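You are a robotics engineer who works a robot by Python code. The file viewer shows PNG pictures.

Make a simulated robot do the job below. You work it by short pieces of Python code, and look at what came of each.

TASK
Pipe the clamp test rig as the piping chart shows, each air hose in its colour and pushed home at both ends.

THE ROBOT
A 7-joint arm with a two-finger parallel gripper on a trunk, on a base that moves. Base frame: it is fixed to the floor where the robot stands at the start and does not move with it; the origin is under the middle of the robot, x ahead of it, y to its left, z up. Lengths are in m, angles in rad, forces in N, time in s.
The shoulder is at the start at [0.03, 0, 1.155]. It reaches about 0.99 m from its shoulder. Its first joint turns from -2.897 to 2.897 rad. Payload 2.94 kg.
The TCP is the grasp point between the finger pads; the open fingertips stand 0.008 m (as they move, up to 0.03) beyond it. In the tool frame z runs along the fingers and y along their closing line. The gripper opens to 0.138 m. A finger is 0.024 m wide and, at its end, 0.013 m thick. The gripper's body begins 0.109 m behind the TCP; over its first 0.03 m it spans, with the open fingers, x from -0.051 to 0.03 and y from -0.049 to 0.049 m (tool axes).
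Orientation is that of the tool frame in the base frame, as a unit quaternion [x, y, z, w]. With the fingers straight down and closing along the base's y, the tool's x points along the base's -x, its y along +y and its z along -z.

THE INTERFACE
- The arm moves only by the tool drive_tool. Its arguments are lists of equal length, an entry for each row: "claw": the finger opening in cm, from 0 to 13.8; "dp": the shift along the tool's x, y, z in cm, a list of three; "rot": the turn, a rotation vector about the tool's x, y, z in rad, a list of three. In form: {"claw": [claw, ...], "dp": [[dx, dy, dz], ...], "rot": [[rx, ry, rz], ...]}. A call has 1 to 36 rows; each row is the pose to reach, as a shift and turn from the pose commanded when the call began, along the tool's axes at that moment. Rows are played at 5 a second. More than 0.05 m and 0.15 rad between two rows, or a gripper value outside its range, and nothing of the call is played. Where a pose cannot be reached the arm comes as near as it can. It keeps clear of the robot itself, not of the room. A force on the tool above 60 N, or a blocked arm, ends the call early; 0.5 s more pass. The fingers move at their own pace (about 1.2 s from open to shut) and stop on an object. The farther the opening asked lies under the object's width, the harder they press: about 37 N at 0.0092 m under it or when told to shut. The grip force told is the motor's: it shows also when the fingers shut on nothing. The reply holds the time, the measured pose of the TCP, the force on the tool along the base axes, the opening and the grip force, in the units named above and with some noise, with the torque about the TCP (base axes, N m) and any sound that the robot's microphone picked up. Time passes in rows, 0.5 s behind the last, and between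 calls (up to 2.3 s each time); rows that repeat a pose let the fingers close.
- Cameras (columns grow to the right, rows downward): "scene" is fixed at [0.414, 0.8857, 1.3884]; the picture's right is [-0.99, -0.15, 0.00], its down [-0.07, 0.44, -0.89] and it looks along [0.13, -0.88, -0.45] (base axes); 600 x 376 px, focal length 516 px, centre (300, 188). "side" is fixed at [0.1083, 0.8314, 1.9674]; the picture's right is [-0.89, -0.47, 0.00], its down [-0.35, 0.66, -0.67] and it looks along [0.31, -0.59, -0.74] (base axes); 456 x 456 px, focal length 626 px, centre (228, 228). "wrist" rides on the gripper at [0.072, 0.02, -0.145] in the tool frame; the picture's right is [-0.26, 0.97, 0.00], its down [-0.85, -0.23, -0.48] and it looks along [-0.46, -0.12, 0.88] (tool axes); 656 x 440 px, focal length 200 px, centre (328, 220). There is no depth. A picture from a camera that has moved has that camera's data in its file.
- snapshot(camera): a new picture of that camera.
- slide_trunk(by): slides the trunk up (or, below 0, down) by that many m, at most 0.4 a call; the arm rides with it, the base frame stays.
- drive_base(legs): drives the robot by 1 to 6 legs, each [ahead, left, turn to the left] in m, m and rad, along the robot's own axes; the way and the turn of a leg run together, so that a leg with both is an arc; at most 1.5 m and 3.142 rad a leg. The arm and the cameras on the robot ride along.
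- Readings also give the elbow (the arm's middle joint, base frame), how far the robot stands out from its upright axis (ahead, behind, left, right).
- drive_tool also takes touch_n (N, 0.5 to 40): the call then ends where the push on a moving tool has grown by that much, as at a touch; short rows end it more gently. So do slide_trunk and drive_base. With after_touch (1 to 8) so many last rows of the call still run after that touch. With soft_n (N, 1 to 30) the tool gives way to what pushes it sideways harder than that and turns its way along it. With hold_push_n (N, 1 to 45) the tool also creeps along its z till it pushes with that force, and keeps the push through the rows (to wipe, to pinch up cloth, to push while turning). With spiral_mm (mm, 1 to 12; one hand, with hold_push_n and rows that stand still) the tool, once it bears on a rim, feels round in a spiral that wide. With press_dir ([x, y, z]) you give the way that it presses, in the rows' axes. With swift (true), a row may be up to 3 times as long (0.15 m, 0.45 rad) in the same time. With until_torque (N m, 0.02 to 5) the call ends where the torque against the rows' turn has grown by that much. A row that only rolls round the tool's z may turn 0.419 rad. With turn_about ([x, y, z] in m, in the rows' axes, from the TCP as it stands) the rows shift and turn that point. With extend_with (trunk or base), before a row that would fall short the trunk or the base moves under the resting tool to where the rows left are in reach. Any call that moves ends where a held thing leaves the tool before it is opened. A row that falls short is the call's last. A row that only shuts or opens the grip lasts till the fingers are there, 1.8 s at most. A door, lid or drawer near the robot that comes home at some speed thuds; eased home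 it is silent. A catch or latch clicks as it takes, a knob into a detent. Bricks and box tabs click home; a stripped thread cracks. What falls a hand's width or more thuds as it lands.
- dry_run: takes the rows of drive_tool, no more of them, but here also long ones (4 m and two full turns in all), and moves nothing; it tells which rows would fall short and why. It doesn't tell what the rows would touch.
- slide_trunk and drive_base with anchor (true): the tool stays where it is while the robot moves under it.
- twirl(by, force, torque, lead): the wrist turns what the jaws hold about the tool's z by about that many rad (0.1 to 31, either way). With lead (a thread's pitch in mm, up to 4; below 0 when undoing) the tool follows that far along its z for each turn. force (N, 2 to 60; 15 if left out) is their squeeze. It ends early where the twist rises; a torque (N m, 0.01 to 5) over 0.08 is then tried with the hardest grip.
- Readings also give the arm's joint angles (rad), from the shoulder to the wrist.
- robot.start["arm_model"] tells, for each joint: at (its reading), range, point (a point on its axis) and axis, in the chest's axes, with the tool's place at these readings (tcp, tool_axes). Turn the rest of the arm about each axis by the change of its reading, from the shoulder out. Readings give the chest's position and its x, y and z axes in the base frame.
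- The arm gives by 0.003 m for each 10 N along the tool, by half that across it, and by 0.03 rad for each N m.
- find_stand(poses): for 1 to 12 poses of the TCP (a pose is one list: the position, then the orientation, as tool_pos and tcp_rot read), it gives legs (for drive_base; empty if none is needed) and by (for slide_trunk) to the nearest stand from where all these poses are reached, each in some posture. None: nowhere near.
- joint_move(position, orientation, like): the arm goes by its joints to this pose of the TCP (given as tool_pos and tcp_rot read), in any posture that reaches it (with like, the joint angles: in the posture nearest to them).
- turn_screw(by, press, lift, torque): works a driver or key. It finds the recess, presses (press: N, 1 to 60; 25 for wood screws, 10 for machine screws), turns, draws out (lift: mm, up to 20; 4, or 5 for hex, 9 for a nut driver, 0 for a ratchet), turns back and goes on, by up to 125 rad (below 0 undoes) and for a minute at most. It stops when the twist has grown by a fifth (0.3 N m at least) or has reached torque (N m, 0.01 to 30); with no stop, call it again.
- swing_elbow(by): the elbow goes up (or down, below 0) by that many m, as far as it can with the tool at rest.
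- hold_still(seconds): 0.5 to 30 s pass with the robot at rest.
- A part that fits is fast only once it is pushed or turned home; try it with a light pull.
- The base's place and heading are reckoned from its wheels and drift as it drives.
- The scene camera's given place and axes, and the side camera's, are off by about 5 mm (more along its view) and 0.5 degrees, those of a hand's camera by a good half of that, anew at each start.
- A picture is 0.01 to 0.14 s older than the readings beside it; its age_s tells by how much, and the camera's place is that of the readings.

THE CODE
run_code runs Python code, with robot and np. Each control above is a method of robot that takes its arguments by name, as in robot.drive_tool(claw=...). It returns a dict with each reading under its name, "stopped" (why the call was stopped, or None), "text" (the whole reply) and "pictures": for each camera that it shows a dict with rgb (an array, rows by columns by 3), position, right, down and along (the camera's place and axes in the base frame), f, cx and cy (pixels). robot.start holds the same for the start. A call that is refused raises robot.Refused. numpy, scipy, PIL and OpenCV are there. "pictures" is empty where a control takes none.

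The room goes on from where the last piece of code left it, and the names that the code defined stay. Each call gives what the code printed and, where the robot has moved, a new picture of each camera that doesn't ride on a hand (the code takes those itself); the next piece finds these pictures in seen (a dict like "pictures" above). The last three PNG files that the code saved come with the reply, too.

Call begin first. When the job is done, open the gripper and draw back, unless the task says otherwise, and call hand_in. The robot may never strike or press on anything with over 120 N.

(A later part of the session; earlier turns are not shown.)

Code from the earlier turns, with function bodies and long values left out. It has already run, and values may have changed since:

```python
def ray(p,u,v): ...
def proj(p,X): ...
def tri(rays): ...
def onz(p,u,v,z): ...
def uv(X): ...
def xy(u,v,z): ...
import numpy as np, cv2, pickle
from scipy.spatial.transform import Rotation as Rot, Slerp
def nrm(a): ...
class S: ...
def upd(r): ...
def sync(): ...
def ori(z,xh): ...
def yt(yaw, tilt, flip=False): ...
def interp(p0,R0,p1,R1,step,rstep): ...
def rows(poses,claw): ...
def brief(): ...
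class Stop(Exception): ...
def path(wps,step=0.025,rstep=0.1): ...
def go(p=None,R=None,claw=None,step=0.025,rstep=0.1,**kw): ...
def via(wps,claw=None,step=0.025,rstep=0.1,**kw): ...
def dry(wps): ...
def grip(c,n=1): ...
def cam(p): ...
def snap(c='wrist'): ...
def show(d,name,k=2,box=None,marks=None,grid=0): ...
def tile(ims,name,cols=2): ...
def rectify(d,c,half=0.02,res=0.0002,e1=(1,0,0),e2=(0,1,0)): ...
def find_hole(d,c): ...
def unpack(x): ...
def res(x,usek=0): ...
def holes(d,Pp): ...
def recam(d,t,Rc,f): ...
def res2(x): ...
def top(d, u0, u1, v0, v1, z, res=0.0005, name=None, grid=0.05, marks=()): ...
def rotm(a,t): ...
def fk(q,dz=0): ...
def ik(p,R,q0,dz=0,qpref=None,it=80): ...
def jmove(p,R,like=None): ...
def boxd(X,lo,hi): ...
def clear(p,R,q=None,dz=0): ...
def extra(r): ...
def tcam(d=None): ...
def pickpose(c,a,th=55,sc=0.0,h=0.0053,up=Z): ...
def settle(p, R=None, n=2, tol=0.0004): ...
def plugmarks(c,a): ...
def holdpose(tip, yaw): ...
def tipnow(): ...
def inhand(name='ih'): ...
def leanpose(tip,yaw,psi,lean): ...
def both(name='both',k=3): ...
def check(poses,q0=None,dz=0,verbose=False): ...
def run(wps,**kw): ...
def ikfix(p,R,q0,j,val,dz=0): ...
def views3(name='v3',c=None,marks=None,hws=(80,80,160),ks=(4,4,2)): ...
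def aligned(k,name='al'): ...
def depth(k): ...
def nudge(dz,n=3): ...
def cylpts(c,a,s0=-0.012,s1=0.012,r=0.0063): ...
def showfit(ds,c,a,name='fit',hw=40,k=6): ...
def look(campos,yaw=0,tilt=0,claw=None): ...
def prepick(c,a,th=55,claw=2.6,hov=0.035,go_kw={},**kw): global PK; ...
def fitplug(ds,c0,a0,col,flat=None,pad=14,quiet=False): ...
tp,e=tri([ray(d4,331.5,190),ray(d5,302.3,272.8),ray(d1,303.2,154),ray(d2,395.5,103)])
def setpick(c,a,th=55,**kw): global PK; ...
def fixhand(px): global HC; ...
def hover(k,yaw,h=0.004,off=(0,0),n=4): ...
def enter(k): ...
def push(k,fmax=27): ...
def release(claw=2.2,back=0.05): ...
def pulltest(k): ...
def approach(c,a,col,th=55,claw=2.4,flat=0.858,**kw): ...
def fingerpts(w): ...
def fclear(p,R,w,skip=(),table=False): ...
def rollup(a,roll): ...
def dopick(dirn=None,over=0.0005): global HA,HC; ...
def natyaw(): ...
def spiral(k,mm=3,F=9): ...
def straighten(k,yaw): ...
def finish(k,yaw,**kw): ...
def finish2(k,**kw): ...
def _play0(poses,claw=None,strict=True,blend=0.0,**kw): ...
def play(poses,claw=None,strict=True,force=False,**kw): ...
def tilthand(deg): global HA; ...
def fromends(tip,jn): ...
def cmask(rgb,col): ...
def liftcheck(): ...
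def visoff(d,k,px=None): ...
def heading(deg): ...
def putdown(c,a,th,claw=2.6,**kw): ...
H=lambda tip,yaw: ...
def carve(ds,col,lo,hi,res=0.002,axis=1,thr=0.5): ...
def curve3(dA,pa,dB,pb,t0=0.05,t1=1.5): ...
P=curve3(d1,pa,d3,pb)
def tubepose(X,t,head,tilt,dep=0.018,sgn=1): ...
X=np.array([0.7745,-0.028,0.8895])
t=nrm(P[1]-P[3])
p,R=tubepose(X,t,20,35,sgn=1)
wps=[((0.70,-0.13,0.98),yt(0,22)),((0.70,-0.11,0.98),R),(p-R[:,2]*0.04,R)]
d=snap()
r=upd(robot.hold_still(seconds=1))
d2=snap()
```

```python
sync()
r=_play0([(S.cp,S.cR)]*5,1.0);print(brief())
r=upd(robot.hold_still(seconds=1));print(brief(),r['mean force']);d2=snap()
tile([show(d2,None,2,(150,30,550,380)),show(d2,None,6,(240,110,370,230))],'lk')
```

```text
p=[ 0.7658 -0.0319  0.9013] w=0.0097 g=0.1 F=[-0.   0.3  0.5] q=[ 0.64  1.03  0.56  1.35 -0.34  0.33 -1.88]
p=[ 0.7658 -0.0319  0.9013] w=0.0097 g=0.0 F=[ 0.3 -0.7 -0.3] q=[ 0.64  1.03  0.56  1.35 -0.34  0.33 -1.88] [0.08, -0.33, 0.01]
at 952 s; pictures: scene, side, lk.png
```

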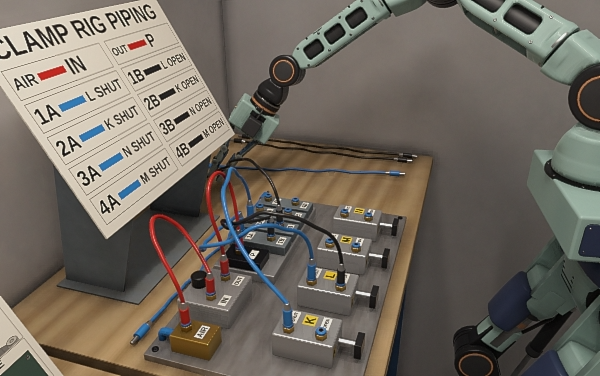

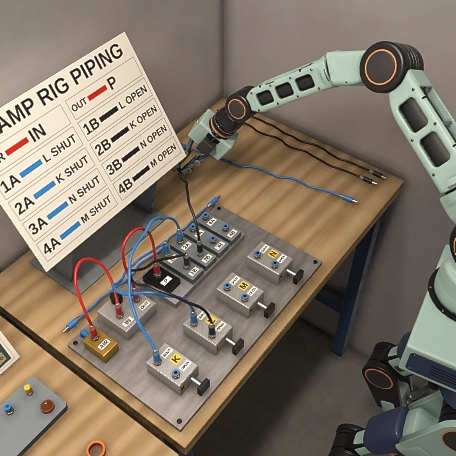

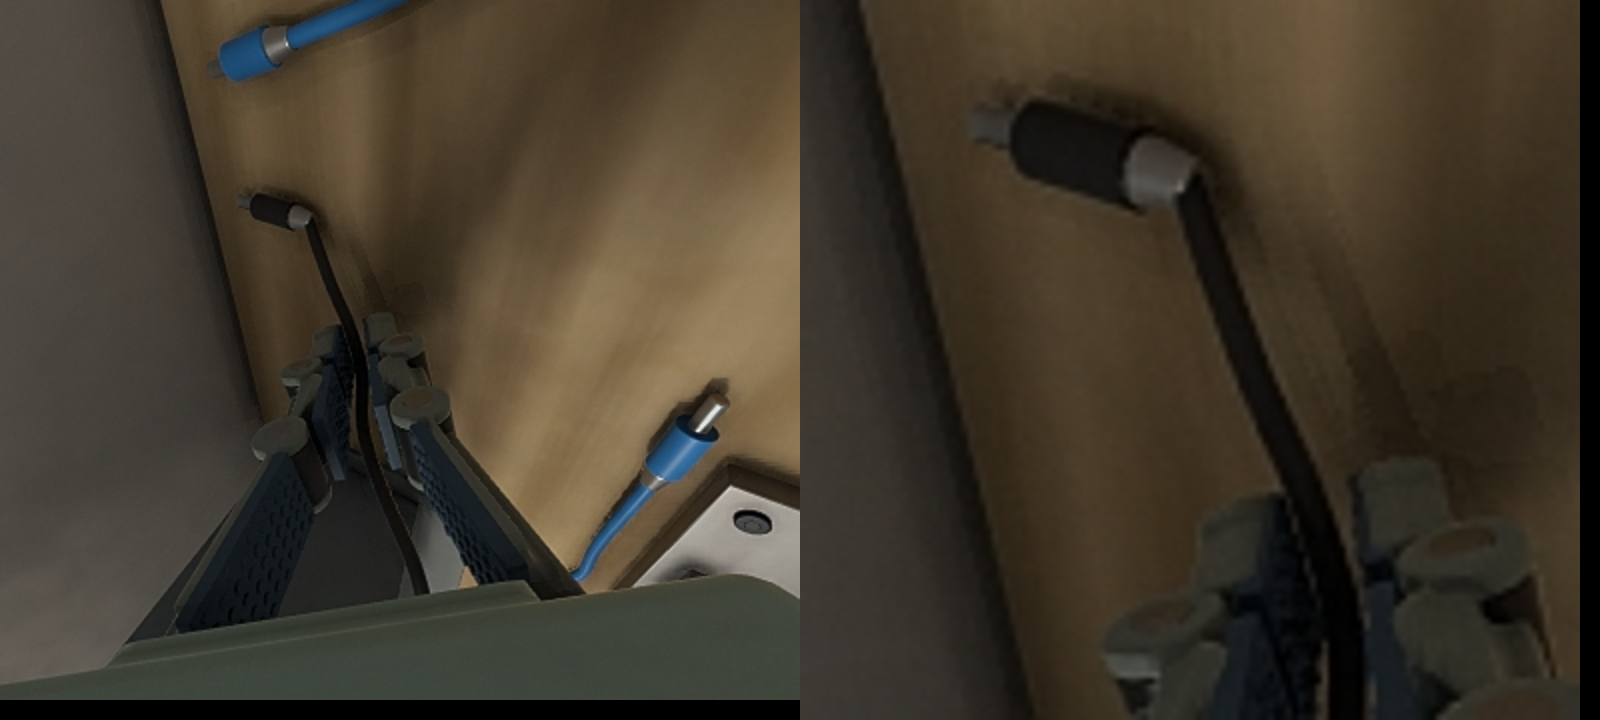

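```python
def tp2(Xg,th,head,tilt,dip=25):
    t=np.append(heading(th)[:2]*np.cos(np.deg2rad(dip)),-np.sin(np.deg2rad(dip)))
    return tubepose(np.array(Xg),t,head,tilt,dep=0.012,sgn=1)
wps=[tp2((0.7745,-0.028,0.8885),-45,20,35),tp2((0.74,-0.06,0.888),-52,20,22),tp2((0.68,-0.085,0.888),-65,20,10),tp2((0.60,-0.09,0.888),-80,20,5),tp2((0.51,-0.075,0.888),-100,20,5)]
for p_,R_ in wps: print(fclear(p_,R_,0.01,table=True))
run(wps[:3],step=0.008,rstep=0.05)
d=snap();show(d,'lk',2,(150,30,550,380))
```

```text
(0.0962, 0, 0.8666)
(0.0971, 0, 0.8683)
(0.0812, 0, 0.8716)
(0.0742, 0, 0.8728)
(0.0579, 0, 0.8727)
chk {'chart': 0.027, 'table': 0.05} err 0.0 minJ6 0.33 minJ2 0.97 lim 1.01 elbow v -0.13 q [ 0.6   0.97  0.46  1.26 -0.39  0.84 -1.87]
p=[ 0.6779 -0.0842  0.8998] w=0.0097 g=0.0 F=[ 0.1 -0.2 -0.5] q=[ 0.6   0.98  0.46  1.26 -0.39  0.84 -1.87] elbow [ 0.32 -0.11  1.33]
at 956 s; pictures: scene, side, lk.png
```

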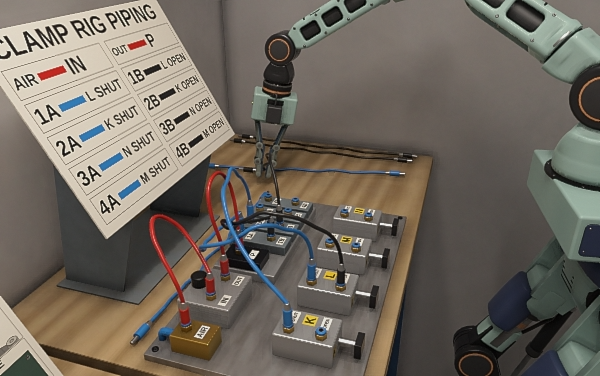

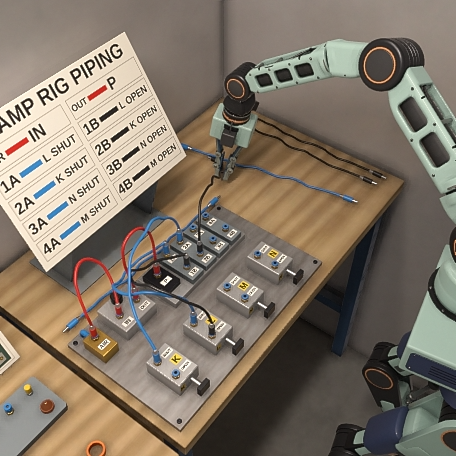

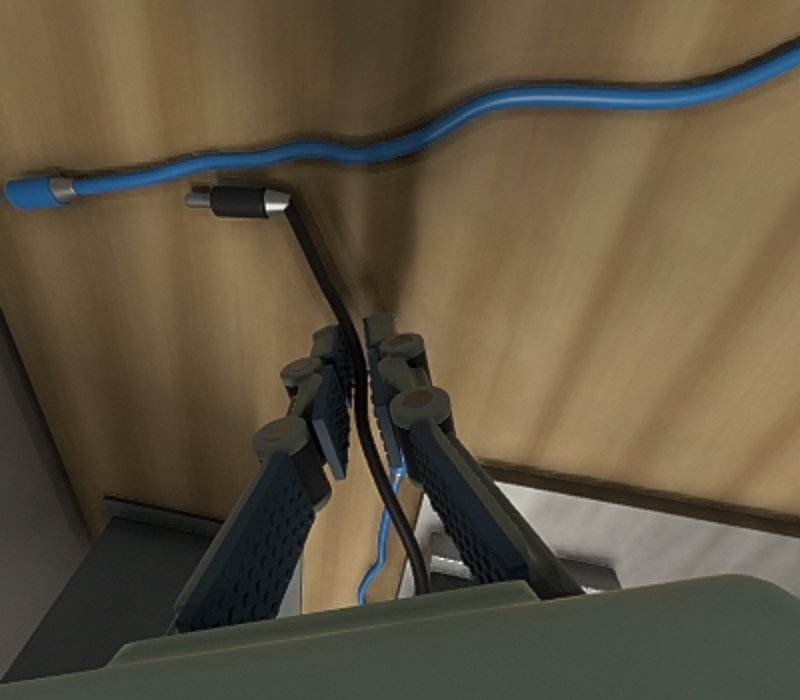

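```python
run([tp2((0.62,-0.085,0.888),-75,20,5),tp2((0.56,-0.08,0.888),-85,20,5)],step=0.008,rstep=0.05)
d=snap()
_play0([(S.cp,S.cR)]*4,2.6);go(S.cp+[0,0,0.10],step=0.012);upd(robot.hold_still(seconds=4));d1=snap()
tile([show(d,None,2,(150,30,550,380)),show(d1,None,2,(150,30,550,380)),top(d1,0.48,0.72,-0.24,0.0,0.858,0.0004)],'lk')
```

```text
chk {} err 0.0 minJ6 0.68 minJ2 0.73 lim 0.85 elbow v -0.11 q [ 0.62  0.73  0.38  1.72 -0.33  0.68 -1.55]
p=[ 0.5584 -0.0798  0.8995] w=0.0097 g=0.0 F=[ 0.6 -0.3  1. ] q=[ 0.62  0.72  0.38  1.72 -0.32  0.68 -1.56] elbow [ 0.27 -0.1   1.4 ]
at 968 s; pictures: scene, side, lk.png
```

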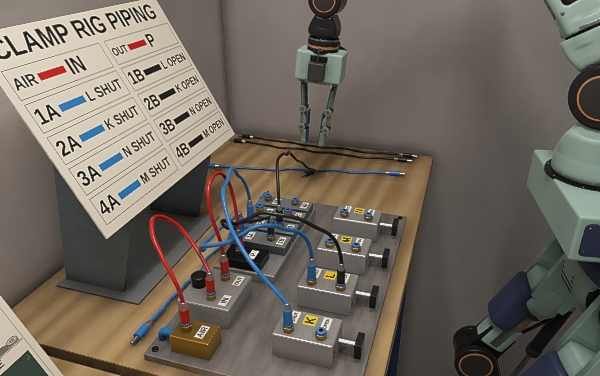

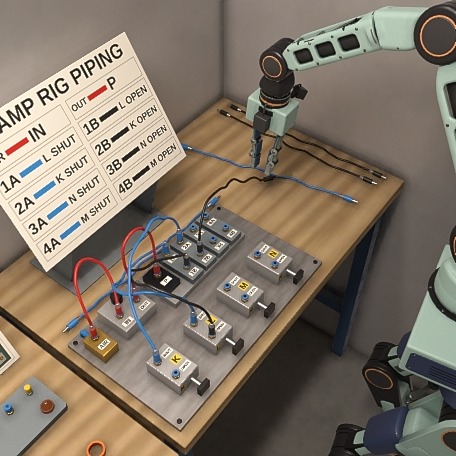

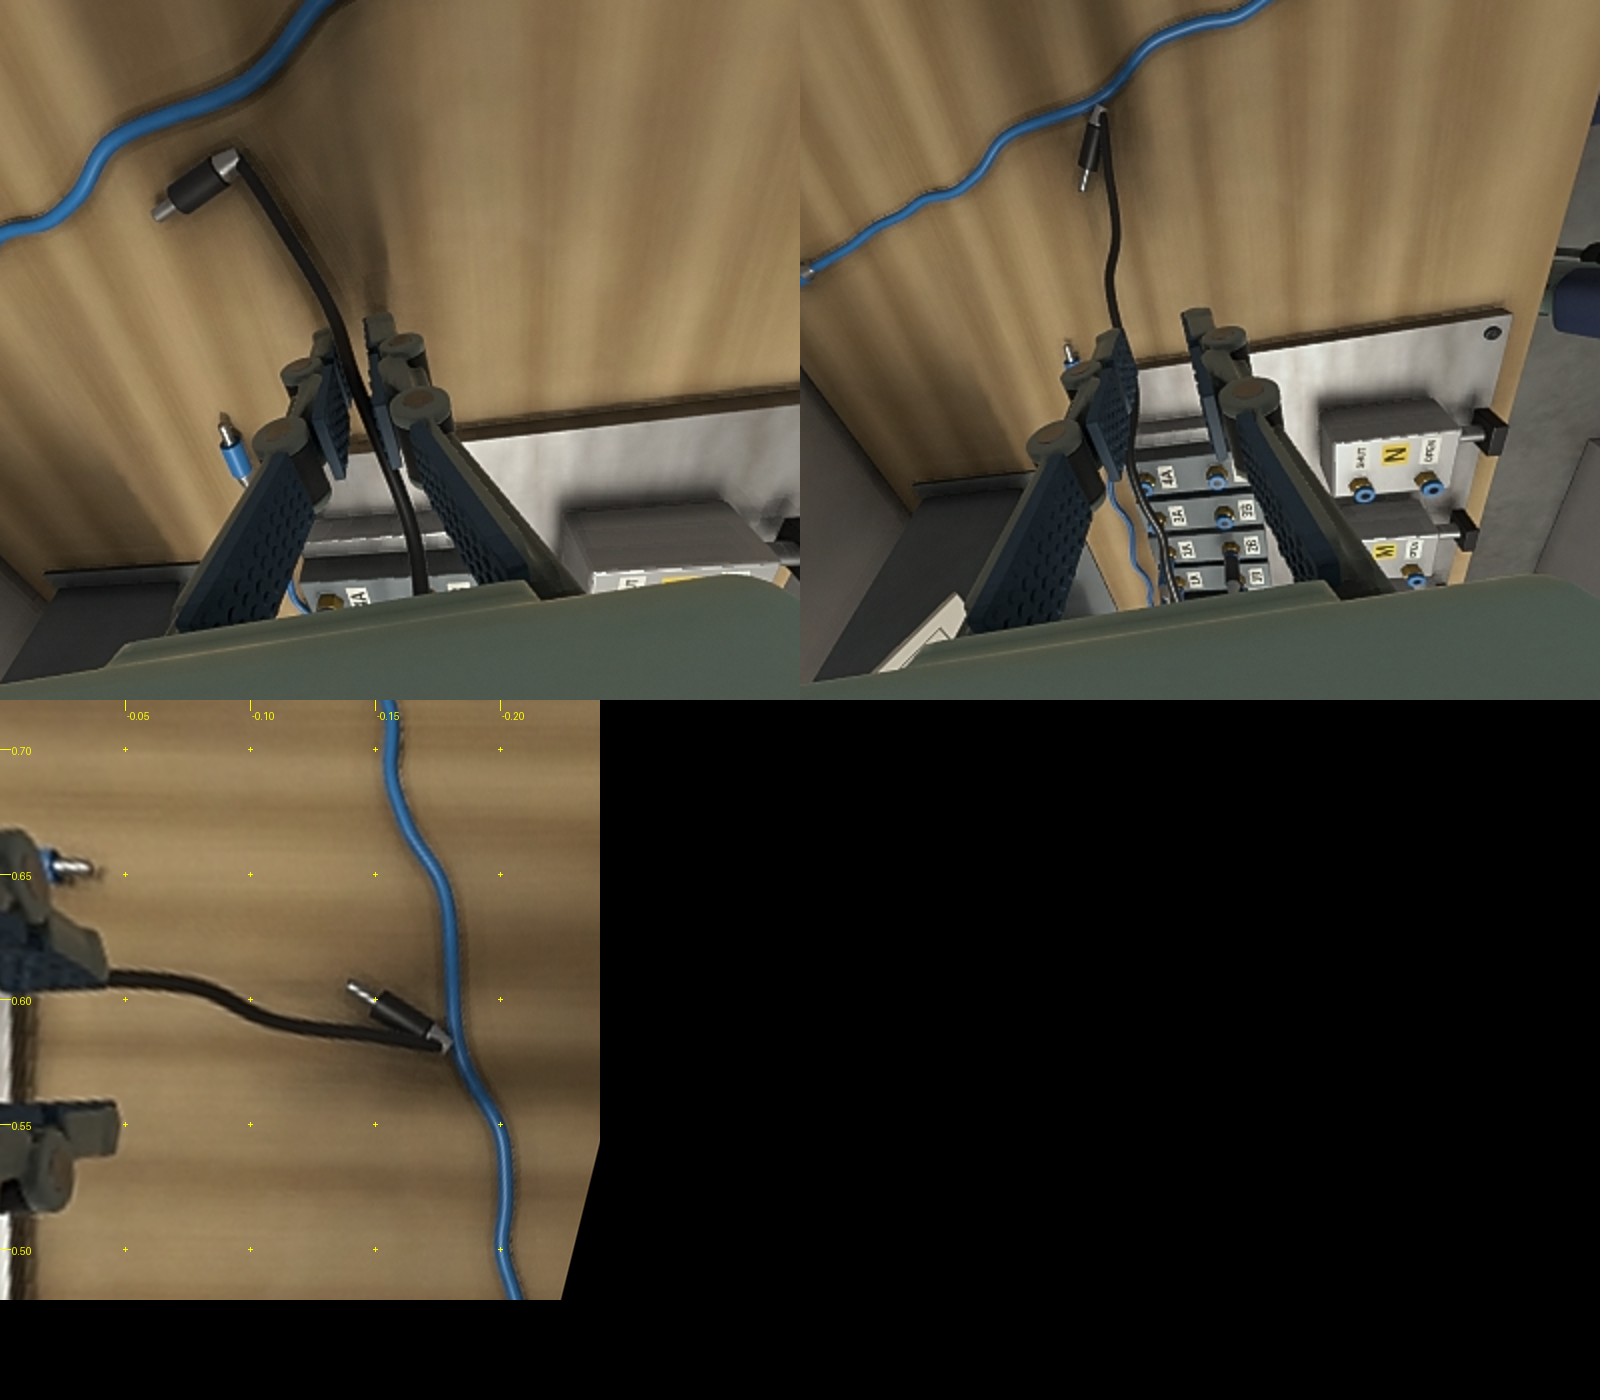

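```python
ims=[]
for i in range(8):
    upd(robot.hold_still(seconds=0.5 if i<4 else 3));d=snap();ims.append(top(d,0.55,0.65,-0.22,-0.10,0.858,0.00027,grid=0.02))
tile(ims,'lk',4)
```

```text
at 982 s; pictures: scene, side, lk.png
```

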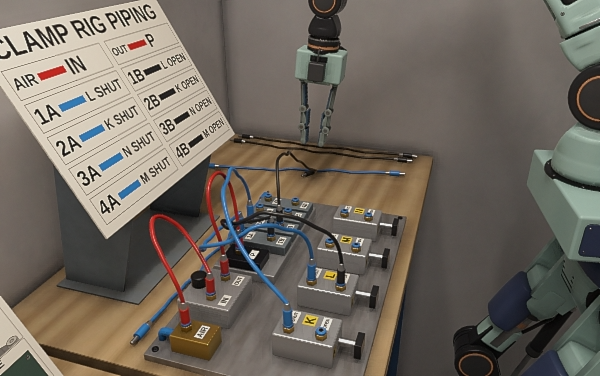

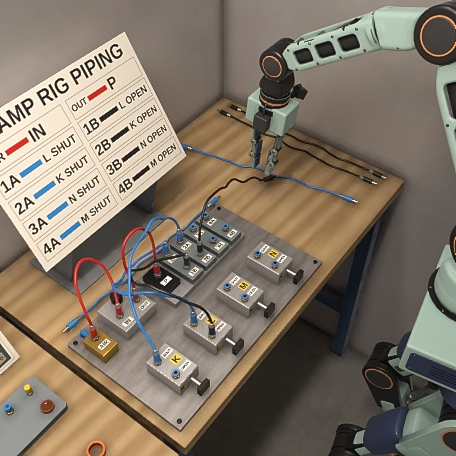

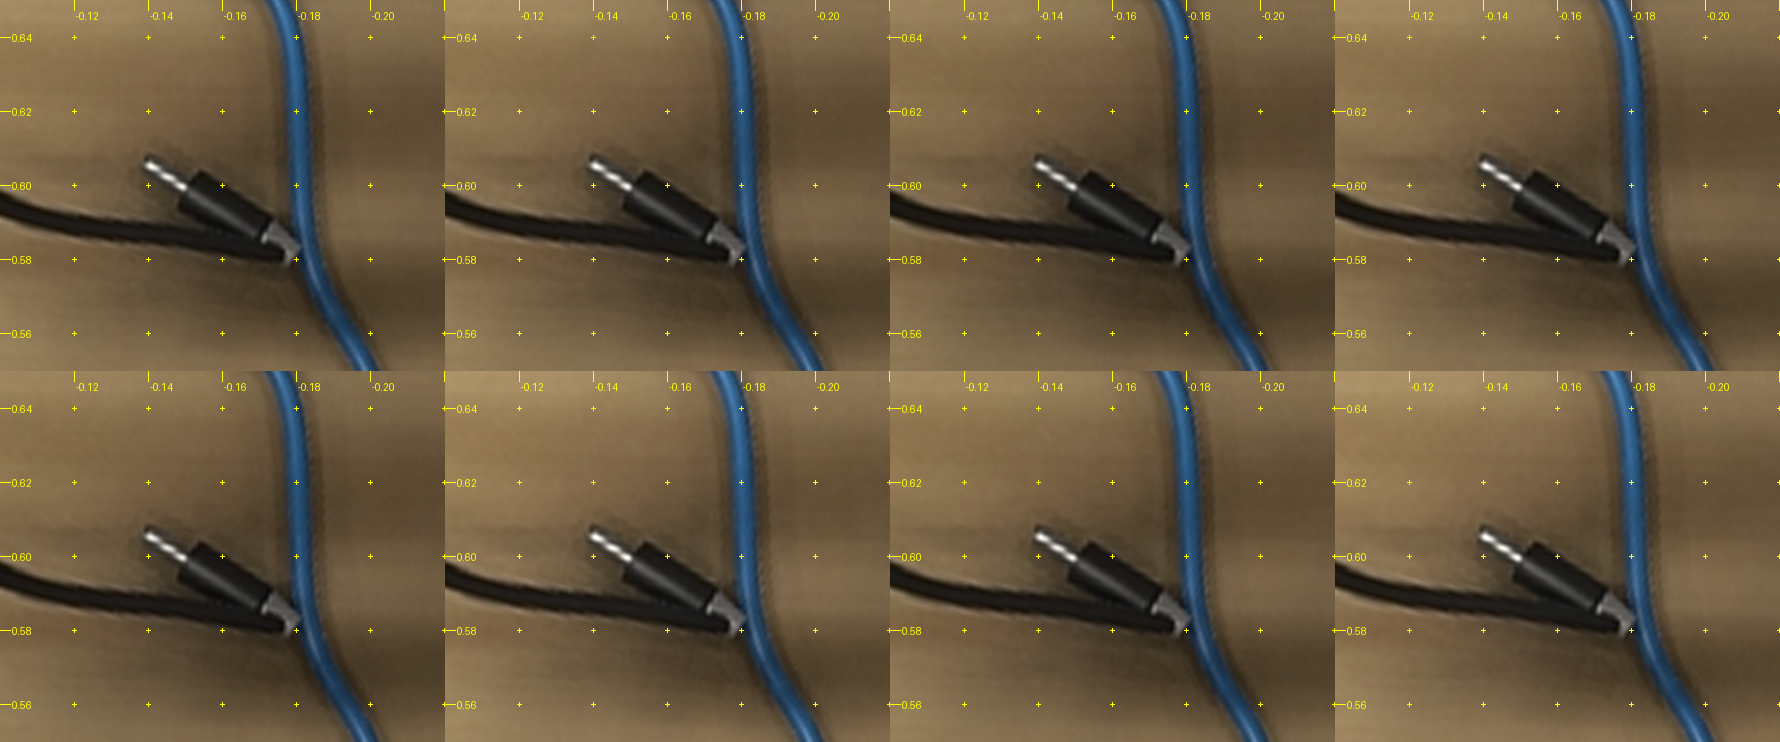

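```python
R=yt(0,0)
run([((0.62,-0.11,1.0),yt(-40,5)),((0.675,-0.12,0.96),R)])
go(claw=0.4);go((0.675,-0.12,0.895),R,step=0.012)
print(fclear(S.cp,S.cR,0.004,table=True))
go(S.cp-[0,0,0.02],step=0.002,touch_n=2.5,strict=False);print(brief())
zt=S.p[2];go(np.array([S.p[0],S.p[1],zt+0.0015]),step=0.002,force=True);print(brief())
r=go(S.cp+[-0.005,-0.10,0],step=0.004,touch_n=4,strict=False);print(brief())
go(S.cp+[0,0.01,0.0],step=0.005,force=True);go(S.cp+[0,0,0.08],step=0.015)
d1=look((0.54,-0.15,1.08),0,-15)
top(d1,0.33,0.85,-0.36,0.0,0.858,0.0005,'lk')
```

```text
chk {} err 0.0 minJ6 0.88 minJ2 0.56 lim 0.8 elbow v -0.09 q [ 0.37  0.98  0.04  0.96 -0.03  1.21 -0.18]
p=[ 0.6756 -0.1205  0.9592] w=0.0255 g=0.1 F=[ 0.4  0.2 -0.3] q=[ 0.36  0.98  0.03  0.95 -0.02  1.21 -0.18] elbow [ 0.34 -0.06  1.33]
(0.106, 0, 0.8687)
p=[ 0.6731 -0.1184  0.877 ] w=0.0032 g=0.0 F=[ 0.3  1.  -0.2] q=[ 0.36  1.09  0.02  1.   -0.02  1.06 -0.18]
p=[ 0.6741 -0.1179  0.8784] w=0.0032 g=0.0 F=[-0.5 -0.8 -0.4] q=[ 0.36  1.08  0.02  1.   -0.02  1.06 -0.18]
p=[ 0.6682 -0.2191  0.8792] w=0.0027 g=0.1 F=[ 0.5 -0.2  1.2] q=[ 0.51  1.17  0.02  0.83 -0.02  1.15 -0.33]
at 1005 s; pictures: scene, side, lk.png
```

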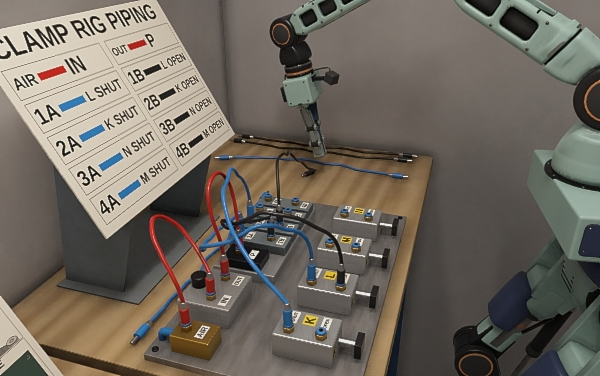

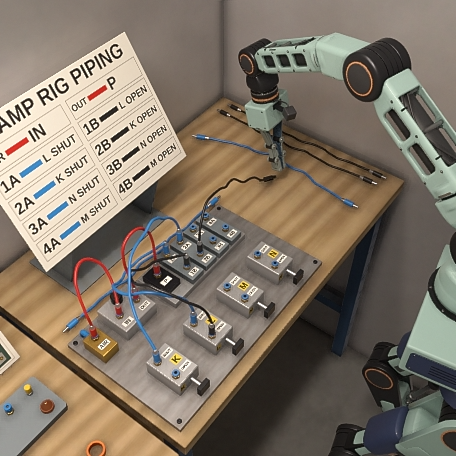

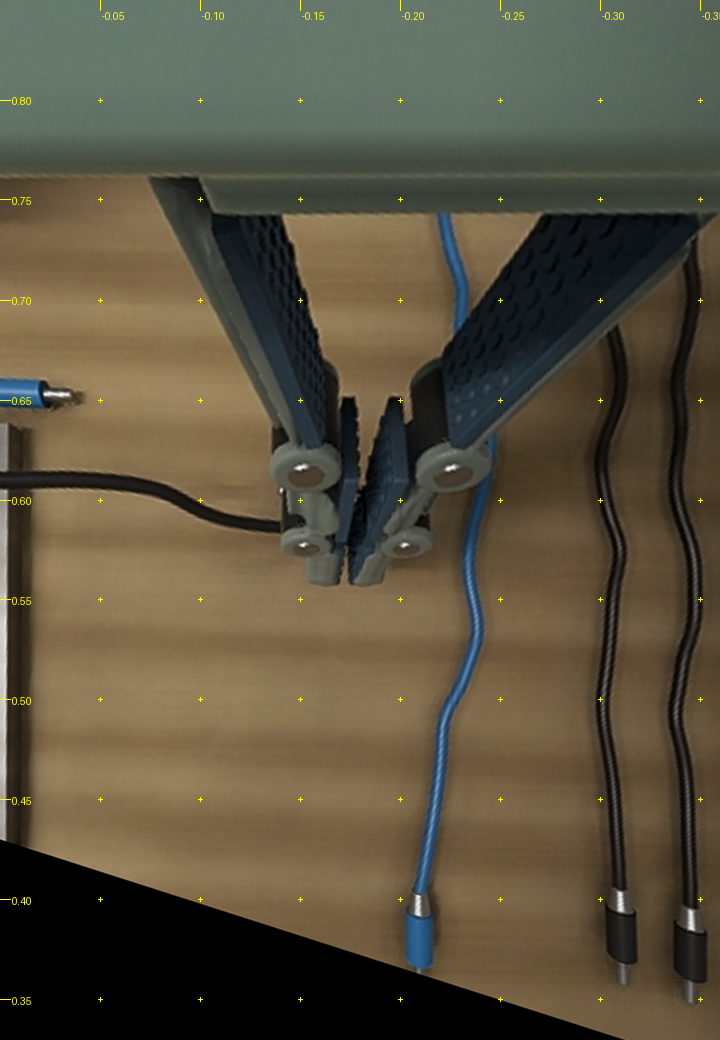

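```python
R=yt(0,0)
run([((0.616,-0.114,0.95),R)]);go((0.616,-0.114,0.886),R,step=0.008,touch_n=3,strict=False)
go((0.615,-0.114,0.8795),R,step=0.002,touch_n=3,strict=False);print(brief())
via([((0.618,-0.138,0.8795),R),((0.618,-0.161,0.8795),R),((0.612,-0.19,0.8795),R)],step=0.003,touch_n=4,strict=False);print(brief())
go(S.cp+[0.005,0.008,0.0],step=0.005,force=True);go(S.cp+[0,0,0.08],step=0.015,claw=0.4)
d1=look((0.60,-0.17,1.08),0,0,claw=2.4)
tile([show(d1,None,2,(150,0,550,350)),top(d1,0.50,0.70,-0.28,-0.08,0.858,0.0003,grid=0.02)],'lk')
```

```text
chk {} err 0.0 minJ6 1.01 minJ2 0.8 lim 0.8 elbow v -0.07 q [ 0.37  0.8   0.02  1.32 -0.02  1.01 -0.19]
p=[ 0.616  -0.1147  0.9493] w=0.0032 g=0.1 F=[-0.5  0.5  1. ] q=[ 0.37  0.81  0.02  1.31 -0.02  1.03 -0.19] elbow [ 0.31 -0.05  1.37]
p=[ 0.6152 -0.1145  0.8786] w=0.0032 g=0.1 F=[0.7 0.3 0.3] q=[ 0.38  0.92  0.02  1.34 -0.02  0.89 -0.19]
p=[ 0.6114 -0.1912  0.8778] w=0.0032 g=0.0 F=[ 0.6 -0.   0.6] q=[ 0.5   0.96  0.02  1.26 -0.02  0.93 -0.31]
at 1020 s; pictures: scene, side, lk.png
```

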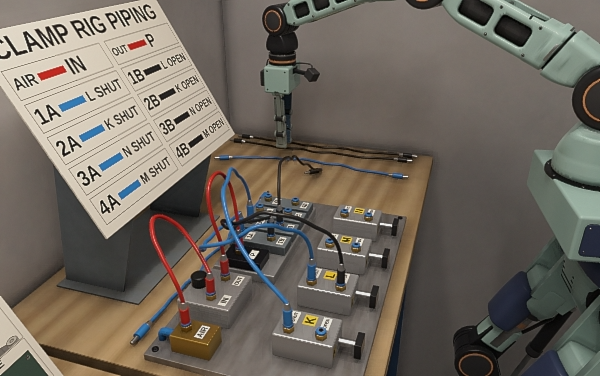

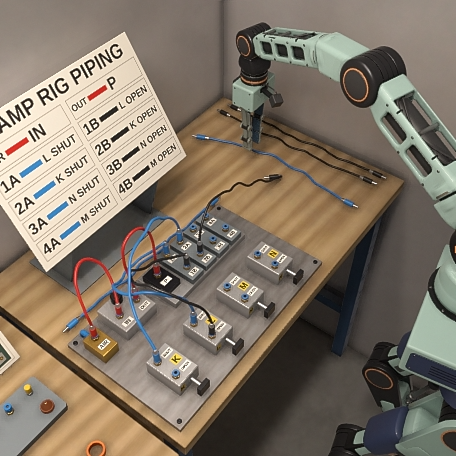

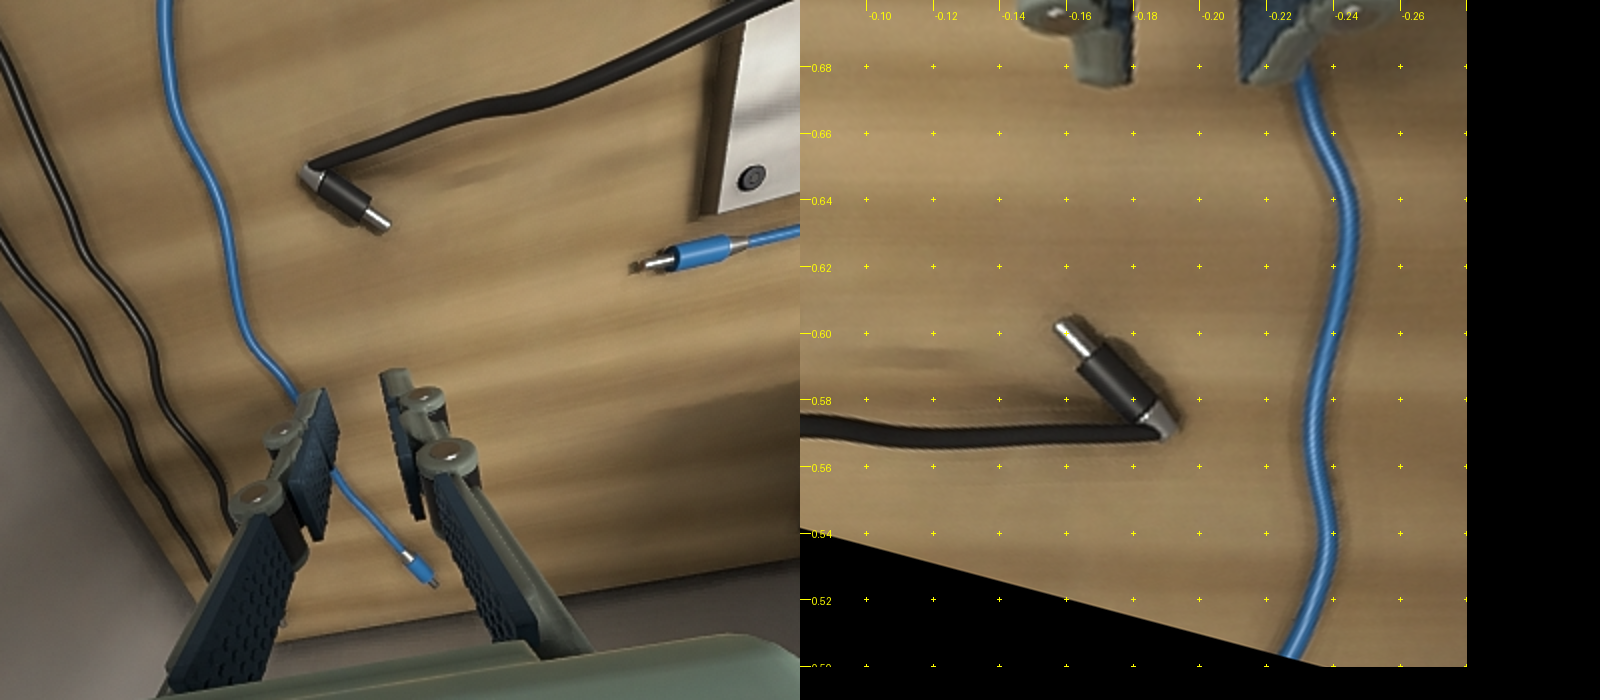

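```python
c,a=fromends((0.604,-0.158),(0.571,-0.191))
setpick(c,a,8,sc=0.0165)
p,R=PK[2:]
run([(p+[0,0,0.05],R)]);go(p+[0,0,0.025],R,claw=1.5);upd(robot.hold_still(seconds=0.5));d=snap()
m=plugmarks(c,a)
tile([show(d,None,4,(230,130,430,300),proj(d,m),grid=10),top(d,c[0]-0.05,c[0]+0.05,c[1]-0.06,c[1]+0.06,c[2],0.00015,grid=0.01,marks=m)],'pre')
```

```text
chk {} err 0.0 minJ6 0.93 minJ2 0.82 lim 0.8 elbow v -0.09 q [ 0.25  0.82 -0.38  1.43  0.51  0.93  1.7 ]
p=[ 0.6038 -0.1573  0.9283] w=0.0242 g=0.0 F=[-0.7  0.1  0.7] q=[ 0.24  0.82 -0.39  1.44  0.52  0.92  1.69] elbow [ 0.31 -0.03  1.38]
at 1027 s; pictures: scene, side, pre.png
```

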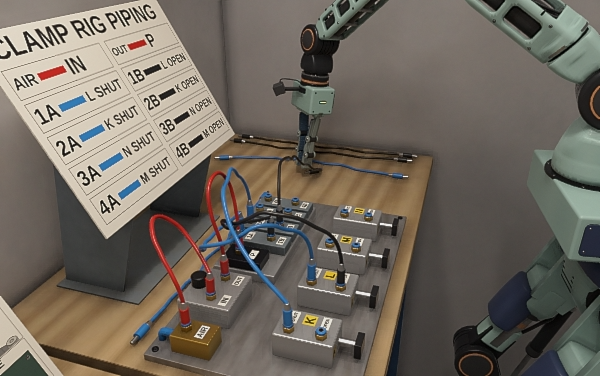

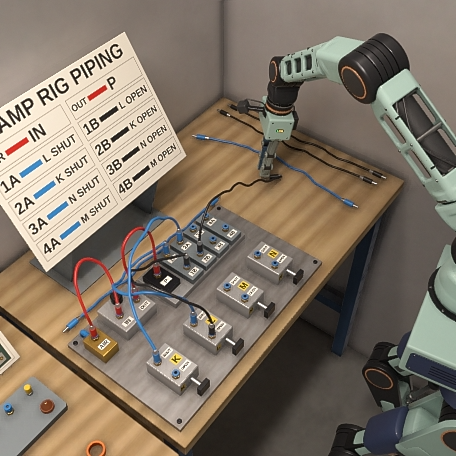

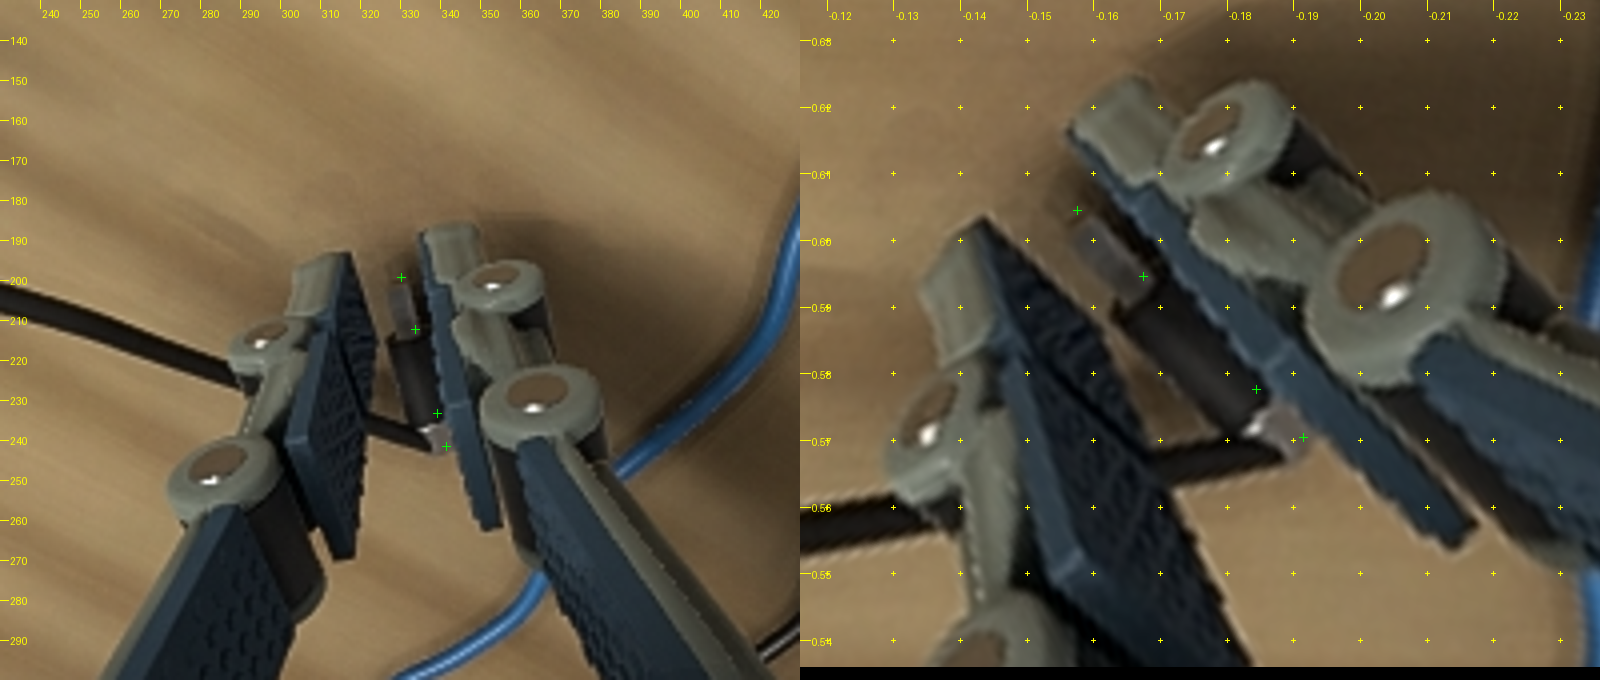

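```python
c=c+[-0.0017,0.001,0]
setpick(c,a,8,sc=0.0165)
im=dopick(over=0.002)
go(S.cp+[0,0,0.008],step=0.004,force=True);print(brief())
a2=heading(-40);c2=np.array([0.565,-0.19,0.858])
pm,Rm=pickpose((c+c2)/2,heading(5),8,sc=0.0165);run([(pm+[0,0,0.01],Rm)],step=0.01,rstep=0.06)
putdown(c2,a2,8,claw=1.6,sc=0.0165)
d1=look((0.58,-0.17,1.08),0,0,claw=2.2)
tile([im,top(d1,0.50,0.70,-0.28,-0.08,0.858,0.0003,grid=0.02)],'lk')
```

```text
down [-0.0024  0.0012  0.0019]
p=[ 0.5996 -0.1561  0.8814] w=0.0059 g=35.9 F=[-0.1 -0.1 -0.7] q=[ 0.26  0.89 -0.36  1.46  0.55  0.84  1.66]
in hand [-0.027   0.0028  0.0199] [ 0.9904 -0.0098  0.1382]
p=[ 0.6012 -0.1574  0.8878] w=0.0059 g=35.8 F=[-0.3  0.1 -0.3] q=[ 0.26  0.88 -0.36  1.46  0.55  0.85  1.67]
chk {'table': 0.059} err 0.0 minJ6 0.8 minJ2 0.88 lim 0.74 elbow v -0.03 q [ 0.15  0.89 -0.54  1.51  0.68  0.8   2.26]
p=[ 0.6004 -0.178   0.8903] w=0.0059 g=35.2 F=[-0.3 -0.9  0. ] q=[ 0.15  0.89 -0.53  1.51  0.68  0.8   2.25] elbow [ 0.33 -0.01  1.36]
chk {} err 0.0 minJ6 0.79 minJ2 0.89 lim 0.03 elbow v -0.0 q [ 0.01  0.95 -0.77  1.54  0.78  0.83  2.98]
p=[ 0.5839 -0.2061  0.8943] w=0.0059 g=35.4 F=[ 0.   0.4 -0.2] q=[ 0.01  0.95 -0.76  1.54  0.78  0.83  2.97] elbow [0.34 0.03 1.34]
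Traceback (most recent call last):
  File "code125", line 8, in <module>
    d1=look((0.58,-0.17,1.08),0,0,claw=2.2)
  File "code46", line 45, in look
    go(p,R,claw=claw);upd(robot.hold_still(seconds=0.5));return snap()
    ~~^^^^^^^^^^^^^^^
  File "code69", line 33, in play
    if bad or e>0.003 or ev<-0.26: raise Stop(f'predicted trouble {bad} ikerr {e:.4f} elbow {ev:.3f} q {np.round(q,2)} '+brief())
                                   ^^^^^^^^^^^^^^^^^^^^^^^^^^^^^^^^^^^^^^^^^^^^^^^^^^^^^^^^^^^^^^^^^^^^^^^^^^^^^^^^^^^^^^^^^^^^^^
Stop: predicted trouble {} ikerr 0.7338 elbow 0.047 q [-0.05  1.52 -1.66  1.04  1.57  1.68  3.  ] p=[ 0.5836 -0.2068  0.9323] w=0.0159 g=0.1 F=[0.  0.4 0.7] q=[-0.04  0.92 -0.86  1.53  0.8   0.92  2.97]
at 1043 s; pictures: scene, side
```

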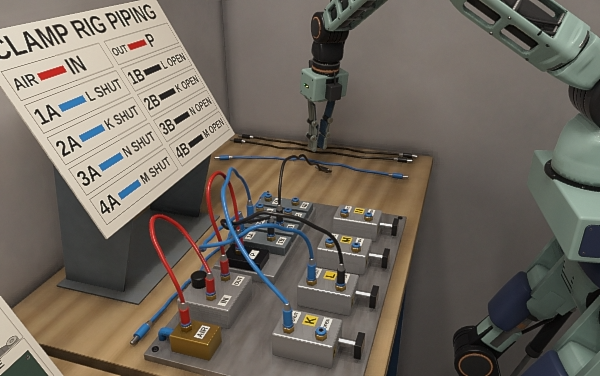

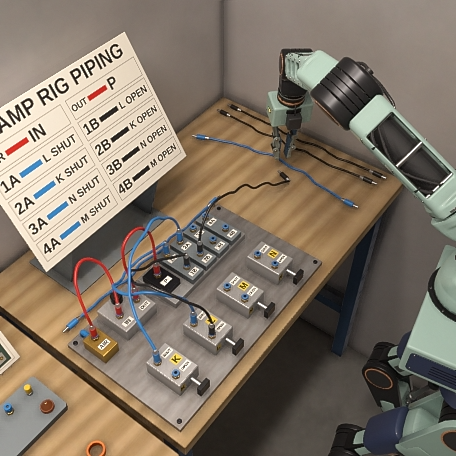

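```python
d1=snap()
tile([show(d1,None,3,(200,100,460,340)),top(d1,0.47,0.67,-0.28,-0.08,0.858,0.0003,grid=0.02)],'lk')
```

```text
at 1043 s; pictures: lk.png
```

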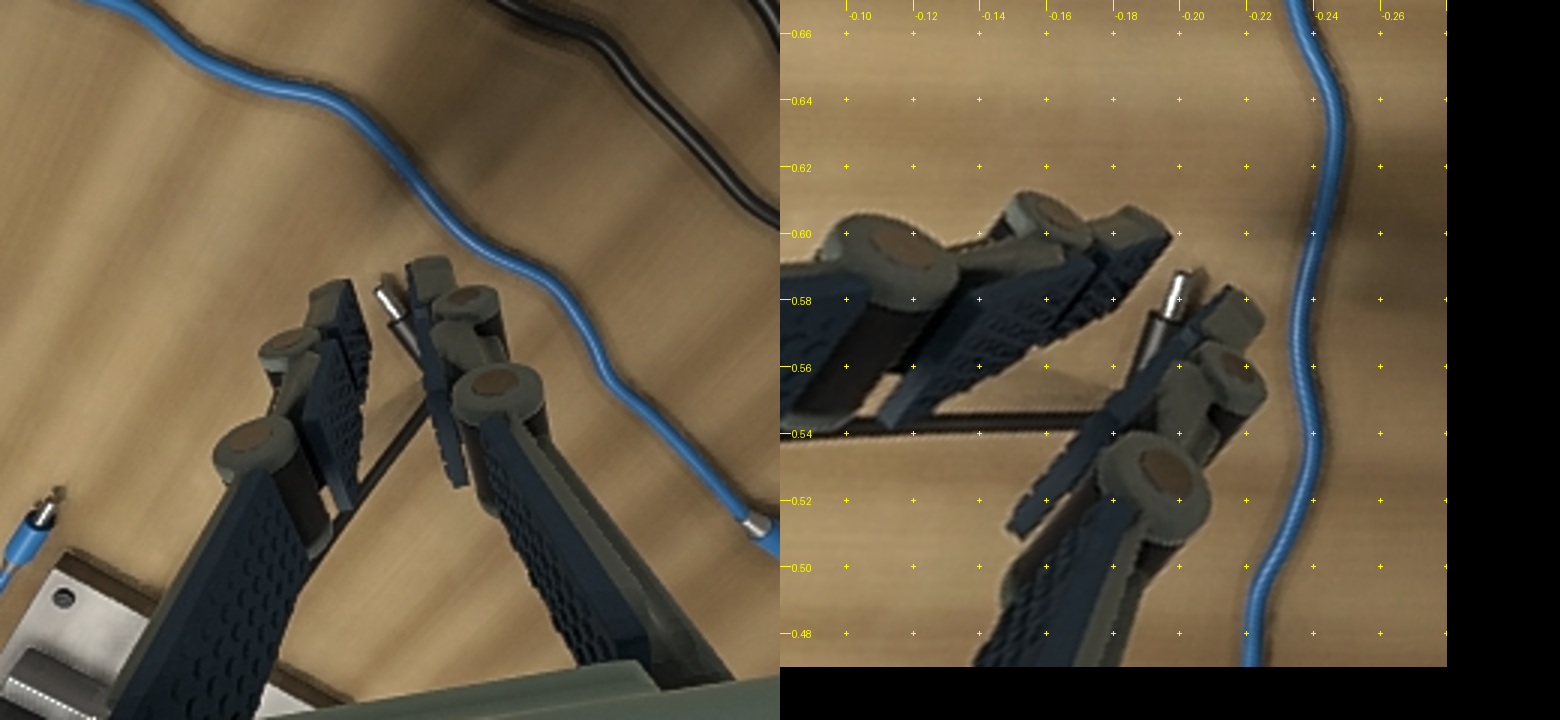

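```python
c=np.array([0.5635,-0.194,0.858]);a=heading(-17)
p,R=pickpose(c,a,50)
rng=np.random.default_rng(0)
for q0 in ([0,0.9,-0.7,1.6,0.8,0.8,2.9],[0.5,0.9,0.3,1.9,0,0.3,-2.9],[-0.3,0.9,-1.0,2.0,1.2,0.5,2.2],[0.3,0.8,0,2.1,0,-0.5,2.9],[0.0,0.8,-0.6,2.1,-1.5,-0.5,-1.5],[0.8,0.9,0.7,2.0,-1.2,0.5,-2.2],[0.8,0.9,0.7,2.0,1.5,-0.5,1.0]):
    q,e=ik(p,R,np.array(q0,float),0)
    print(np.round(q,2),round(e,4),np.round(fk(q)[2][3],2),{k:round(float(v),3) for k,v in clear(p,R,q,0).items() if v<0.08})
```

```text
[ 1.09  0.86  0.58  2.26  0.16 -0.75  2.55] 0.0 [ 0.22 -0.22  1.37] {'table': 0.035}
[ 0.44  0.75 -0.13  2.26 -0.17 -0.75 -3.  ] 0.0 [ 0.29 -0.07  1.39] {'table': 0.035}
[-0.28  1.1  -0.93  2.26  2.7   0.97  1.01] 0.0 [0.34 0.12 1.3 ] {'table': 0.035}
[ 0.71  0.75  0.17  2.26 -0.04 -0.73  3.  ] 0.0 [ 0.26 -0.13  1.39] {'table': 0.035}
[-0.16  0.98 -0.78  2.26 -0.41 -0.9  -2.32] 0.0 [0.33 0.08 1.33] {'table': 0.035}
[ 1.34  1.04  0.86  2.26 -2.83  0.81 -0.97] 0.0 [ 0.18 -0.28  1.32] {'wall': 0.038, 'table': 0.035}
[ 1.4   1.11  0.94  2.26  0.35 -0.84  2.06] 0.0 [ 0.16 -0.3   1.3 ] {'wall': 0.021, 'table': 0.035}
at 1043 s; pictures: none, as the robot has not moved
```

```python
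go(S.cp+[0,0.02,0.10],step=0.02)
pp=p+[0,0.02,0.13]
qt,e=ik(pp,R,np.array([-0.16,0.98,-0.78,2.26,-0.41,-0.9,-2.32]),0);print(np.round(qt,2),e)
def jcheck(qt,n=20):
    w={};pts=[]
    for t in np.linspace(0,1,n):
        q=S.q+(qt-S.q)*t;p_,R_=fk(q)[:2];pts.append(p_)
        for k,v in clear(p_,R_,q,0).items(): w[k]=min(w.get(k,9),v)
    pts=np.array(pts);print('jcheck',{k:round(float(v),3) for k,v in w.items() if v<0.1},np.round(pts.min(0),3),np.round(pts.max(0),3));return min(w.values())
if jcheck(qt)>0.03:
    jmove(pp,R,qt);print(brief())
    run([(p+[0,0,0.07],R)])
    d=prepick(c,a,50,2.1);m=plugmarks(c,a)
    tile([show(d,None,4,(230,130,430,300),proj(d,m),grid=10),top(d,c[0]-0.05,c[0]+0.05,c[1]-0.06,c[1]+0.06,c[2],0.00015,grid=0.01,marks=m)],'pre')
```

```text
[-0.33  0.54 -0.94  2.33 -0.66 -0.56 -2.27] 4.5842450705365847e-07
jcheck {'wall': 0.032} [ 0.527 -0.327  1.008] [ 0.584 -0.171  1.043]
p=[ 0.5516 -0.1718  1.0091] w=0.0218 g=0.0 F=[ 0.4 -0.2  0.3] q=[-0.34  0.55 -0.96  2.33 -0.67 -0.56 -2.26]
chk {} err 0.0 minJ6 -0.76 minJ2 0.62 lim 0.24 elbow v 0.08 q [-0.23  0.76 -0.89  2.3  -0.57 -0.76 -2.27]
p=[ 0.5513 -0.1924  0.9493] w=0.0218 g=0.0 F=[-0.1 -0.3 -0.6] q=[-0.22  0.77 -0.89  2.3  -0.58 -0.76 -2.27] elbow [0.29 0.08 1.4 ]
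p=[ 0.5525 -0.1896  0.914 ] w=0.0213 g=0.1 F=[ 0.1 -0.4  0.3] q=[-0.2   0.88 -0.85  2.29 -0.49 -0.83 -2.29]
at 1054 s; pictures: scene, side, pre.png
```

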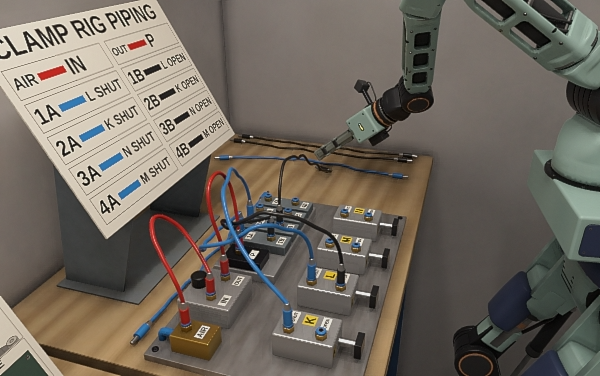

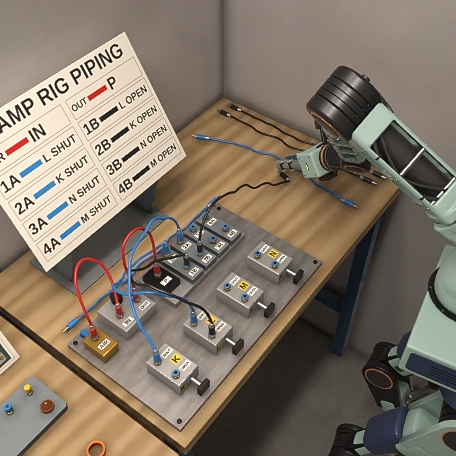

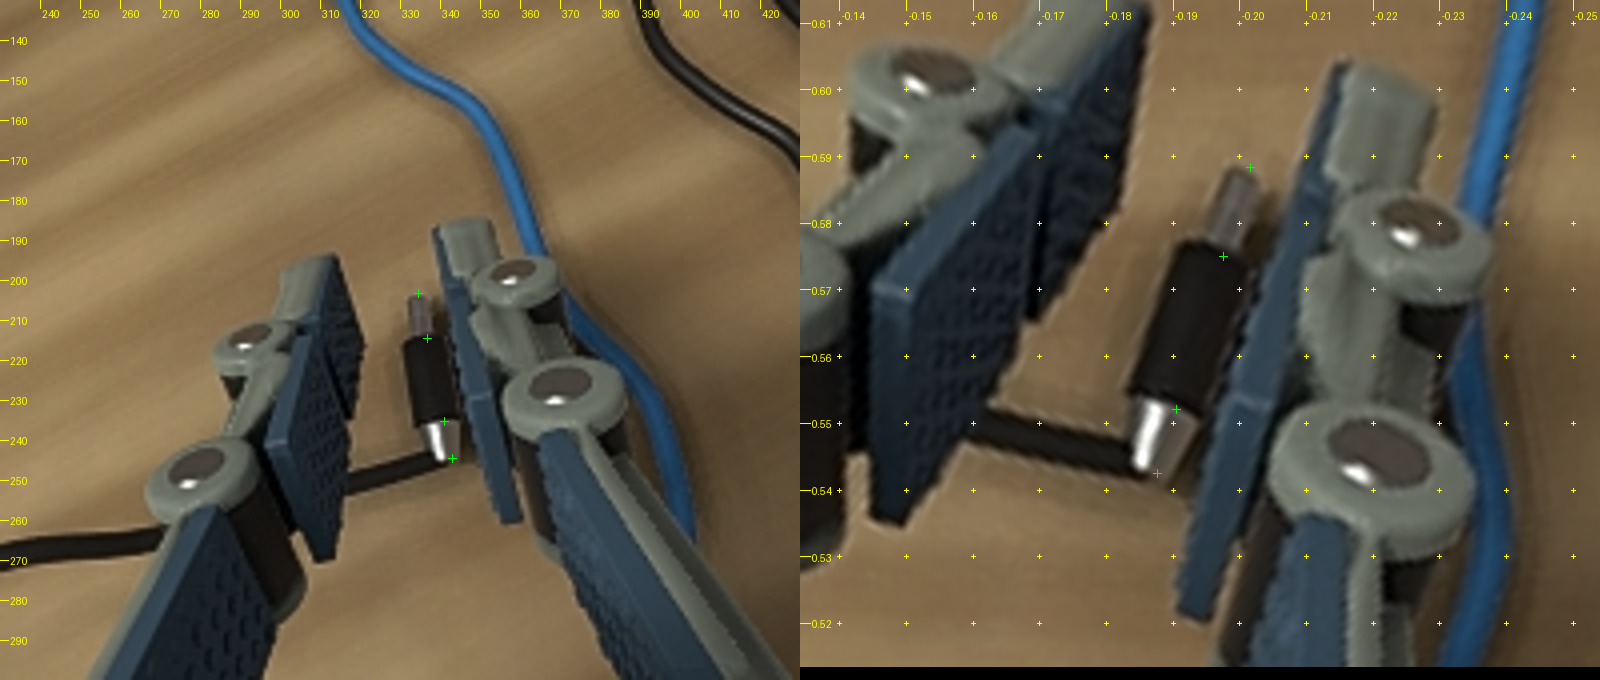

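```python
setpick(np.array([0.565,-0.1933,0.858]),heading(-18),50)
im=dopick(over=0.003); liftcheck(); print(brief())
tile([im,inhand(None)],'ih')
```

```text
down [-0.0004  0.0008 -0.0015]
p=[ 0.5533 -0.1889  0.8768] w=0.0127 g=36.7 F=[0.5 0.4 0.5] q=[-0.2   0.99 -0.8   2.26 -0.38 -0.89 -2.3 ]
in hand [-0.0065  0.0005  0.0216] [ 0.6395 -0.0003  0.7688]
p=[ 0.5535 -0.1882  0.889 ] w=0.0127 g=36.9 F=[ 0.1 -0.2  0.2] q=[-0.21  0.96 -0.82  2.28 -0.4  -0.87 -2.29]
at 1062 s; pictures: scene, side, ih.png
```

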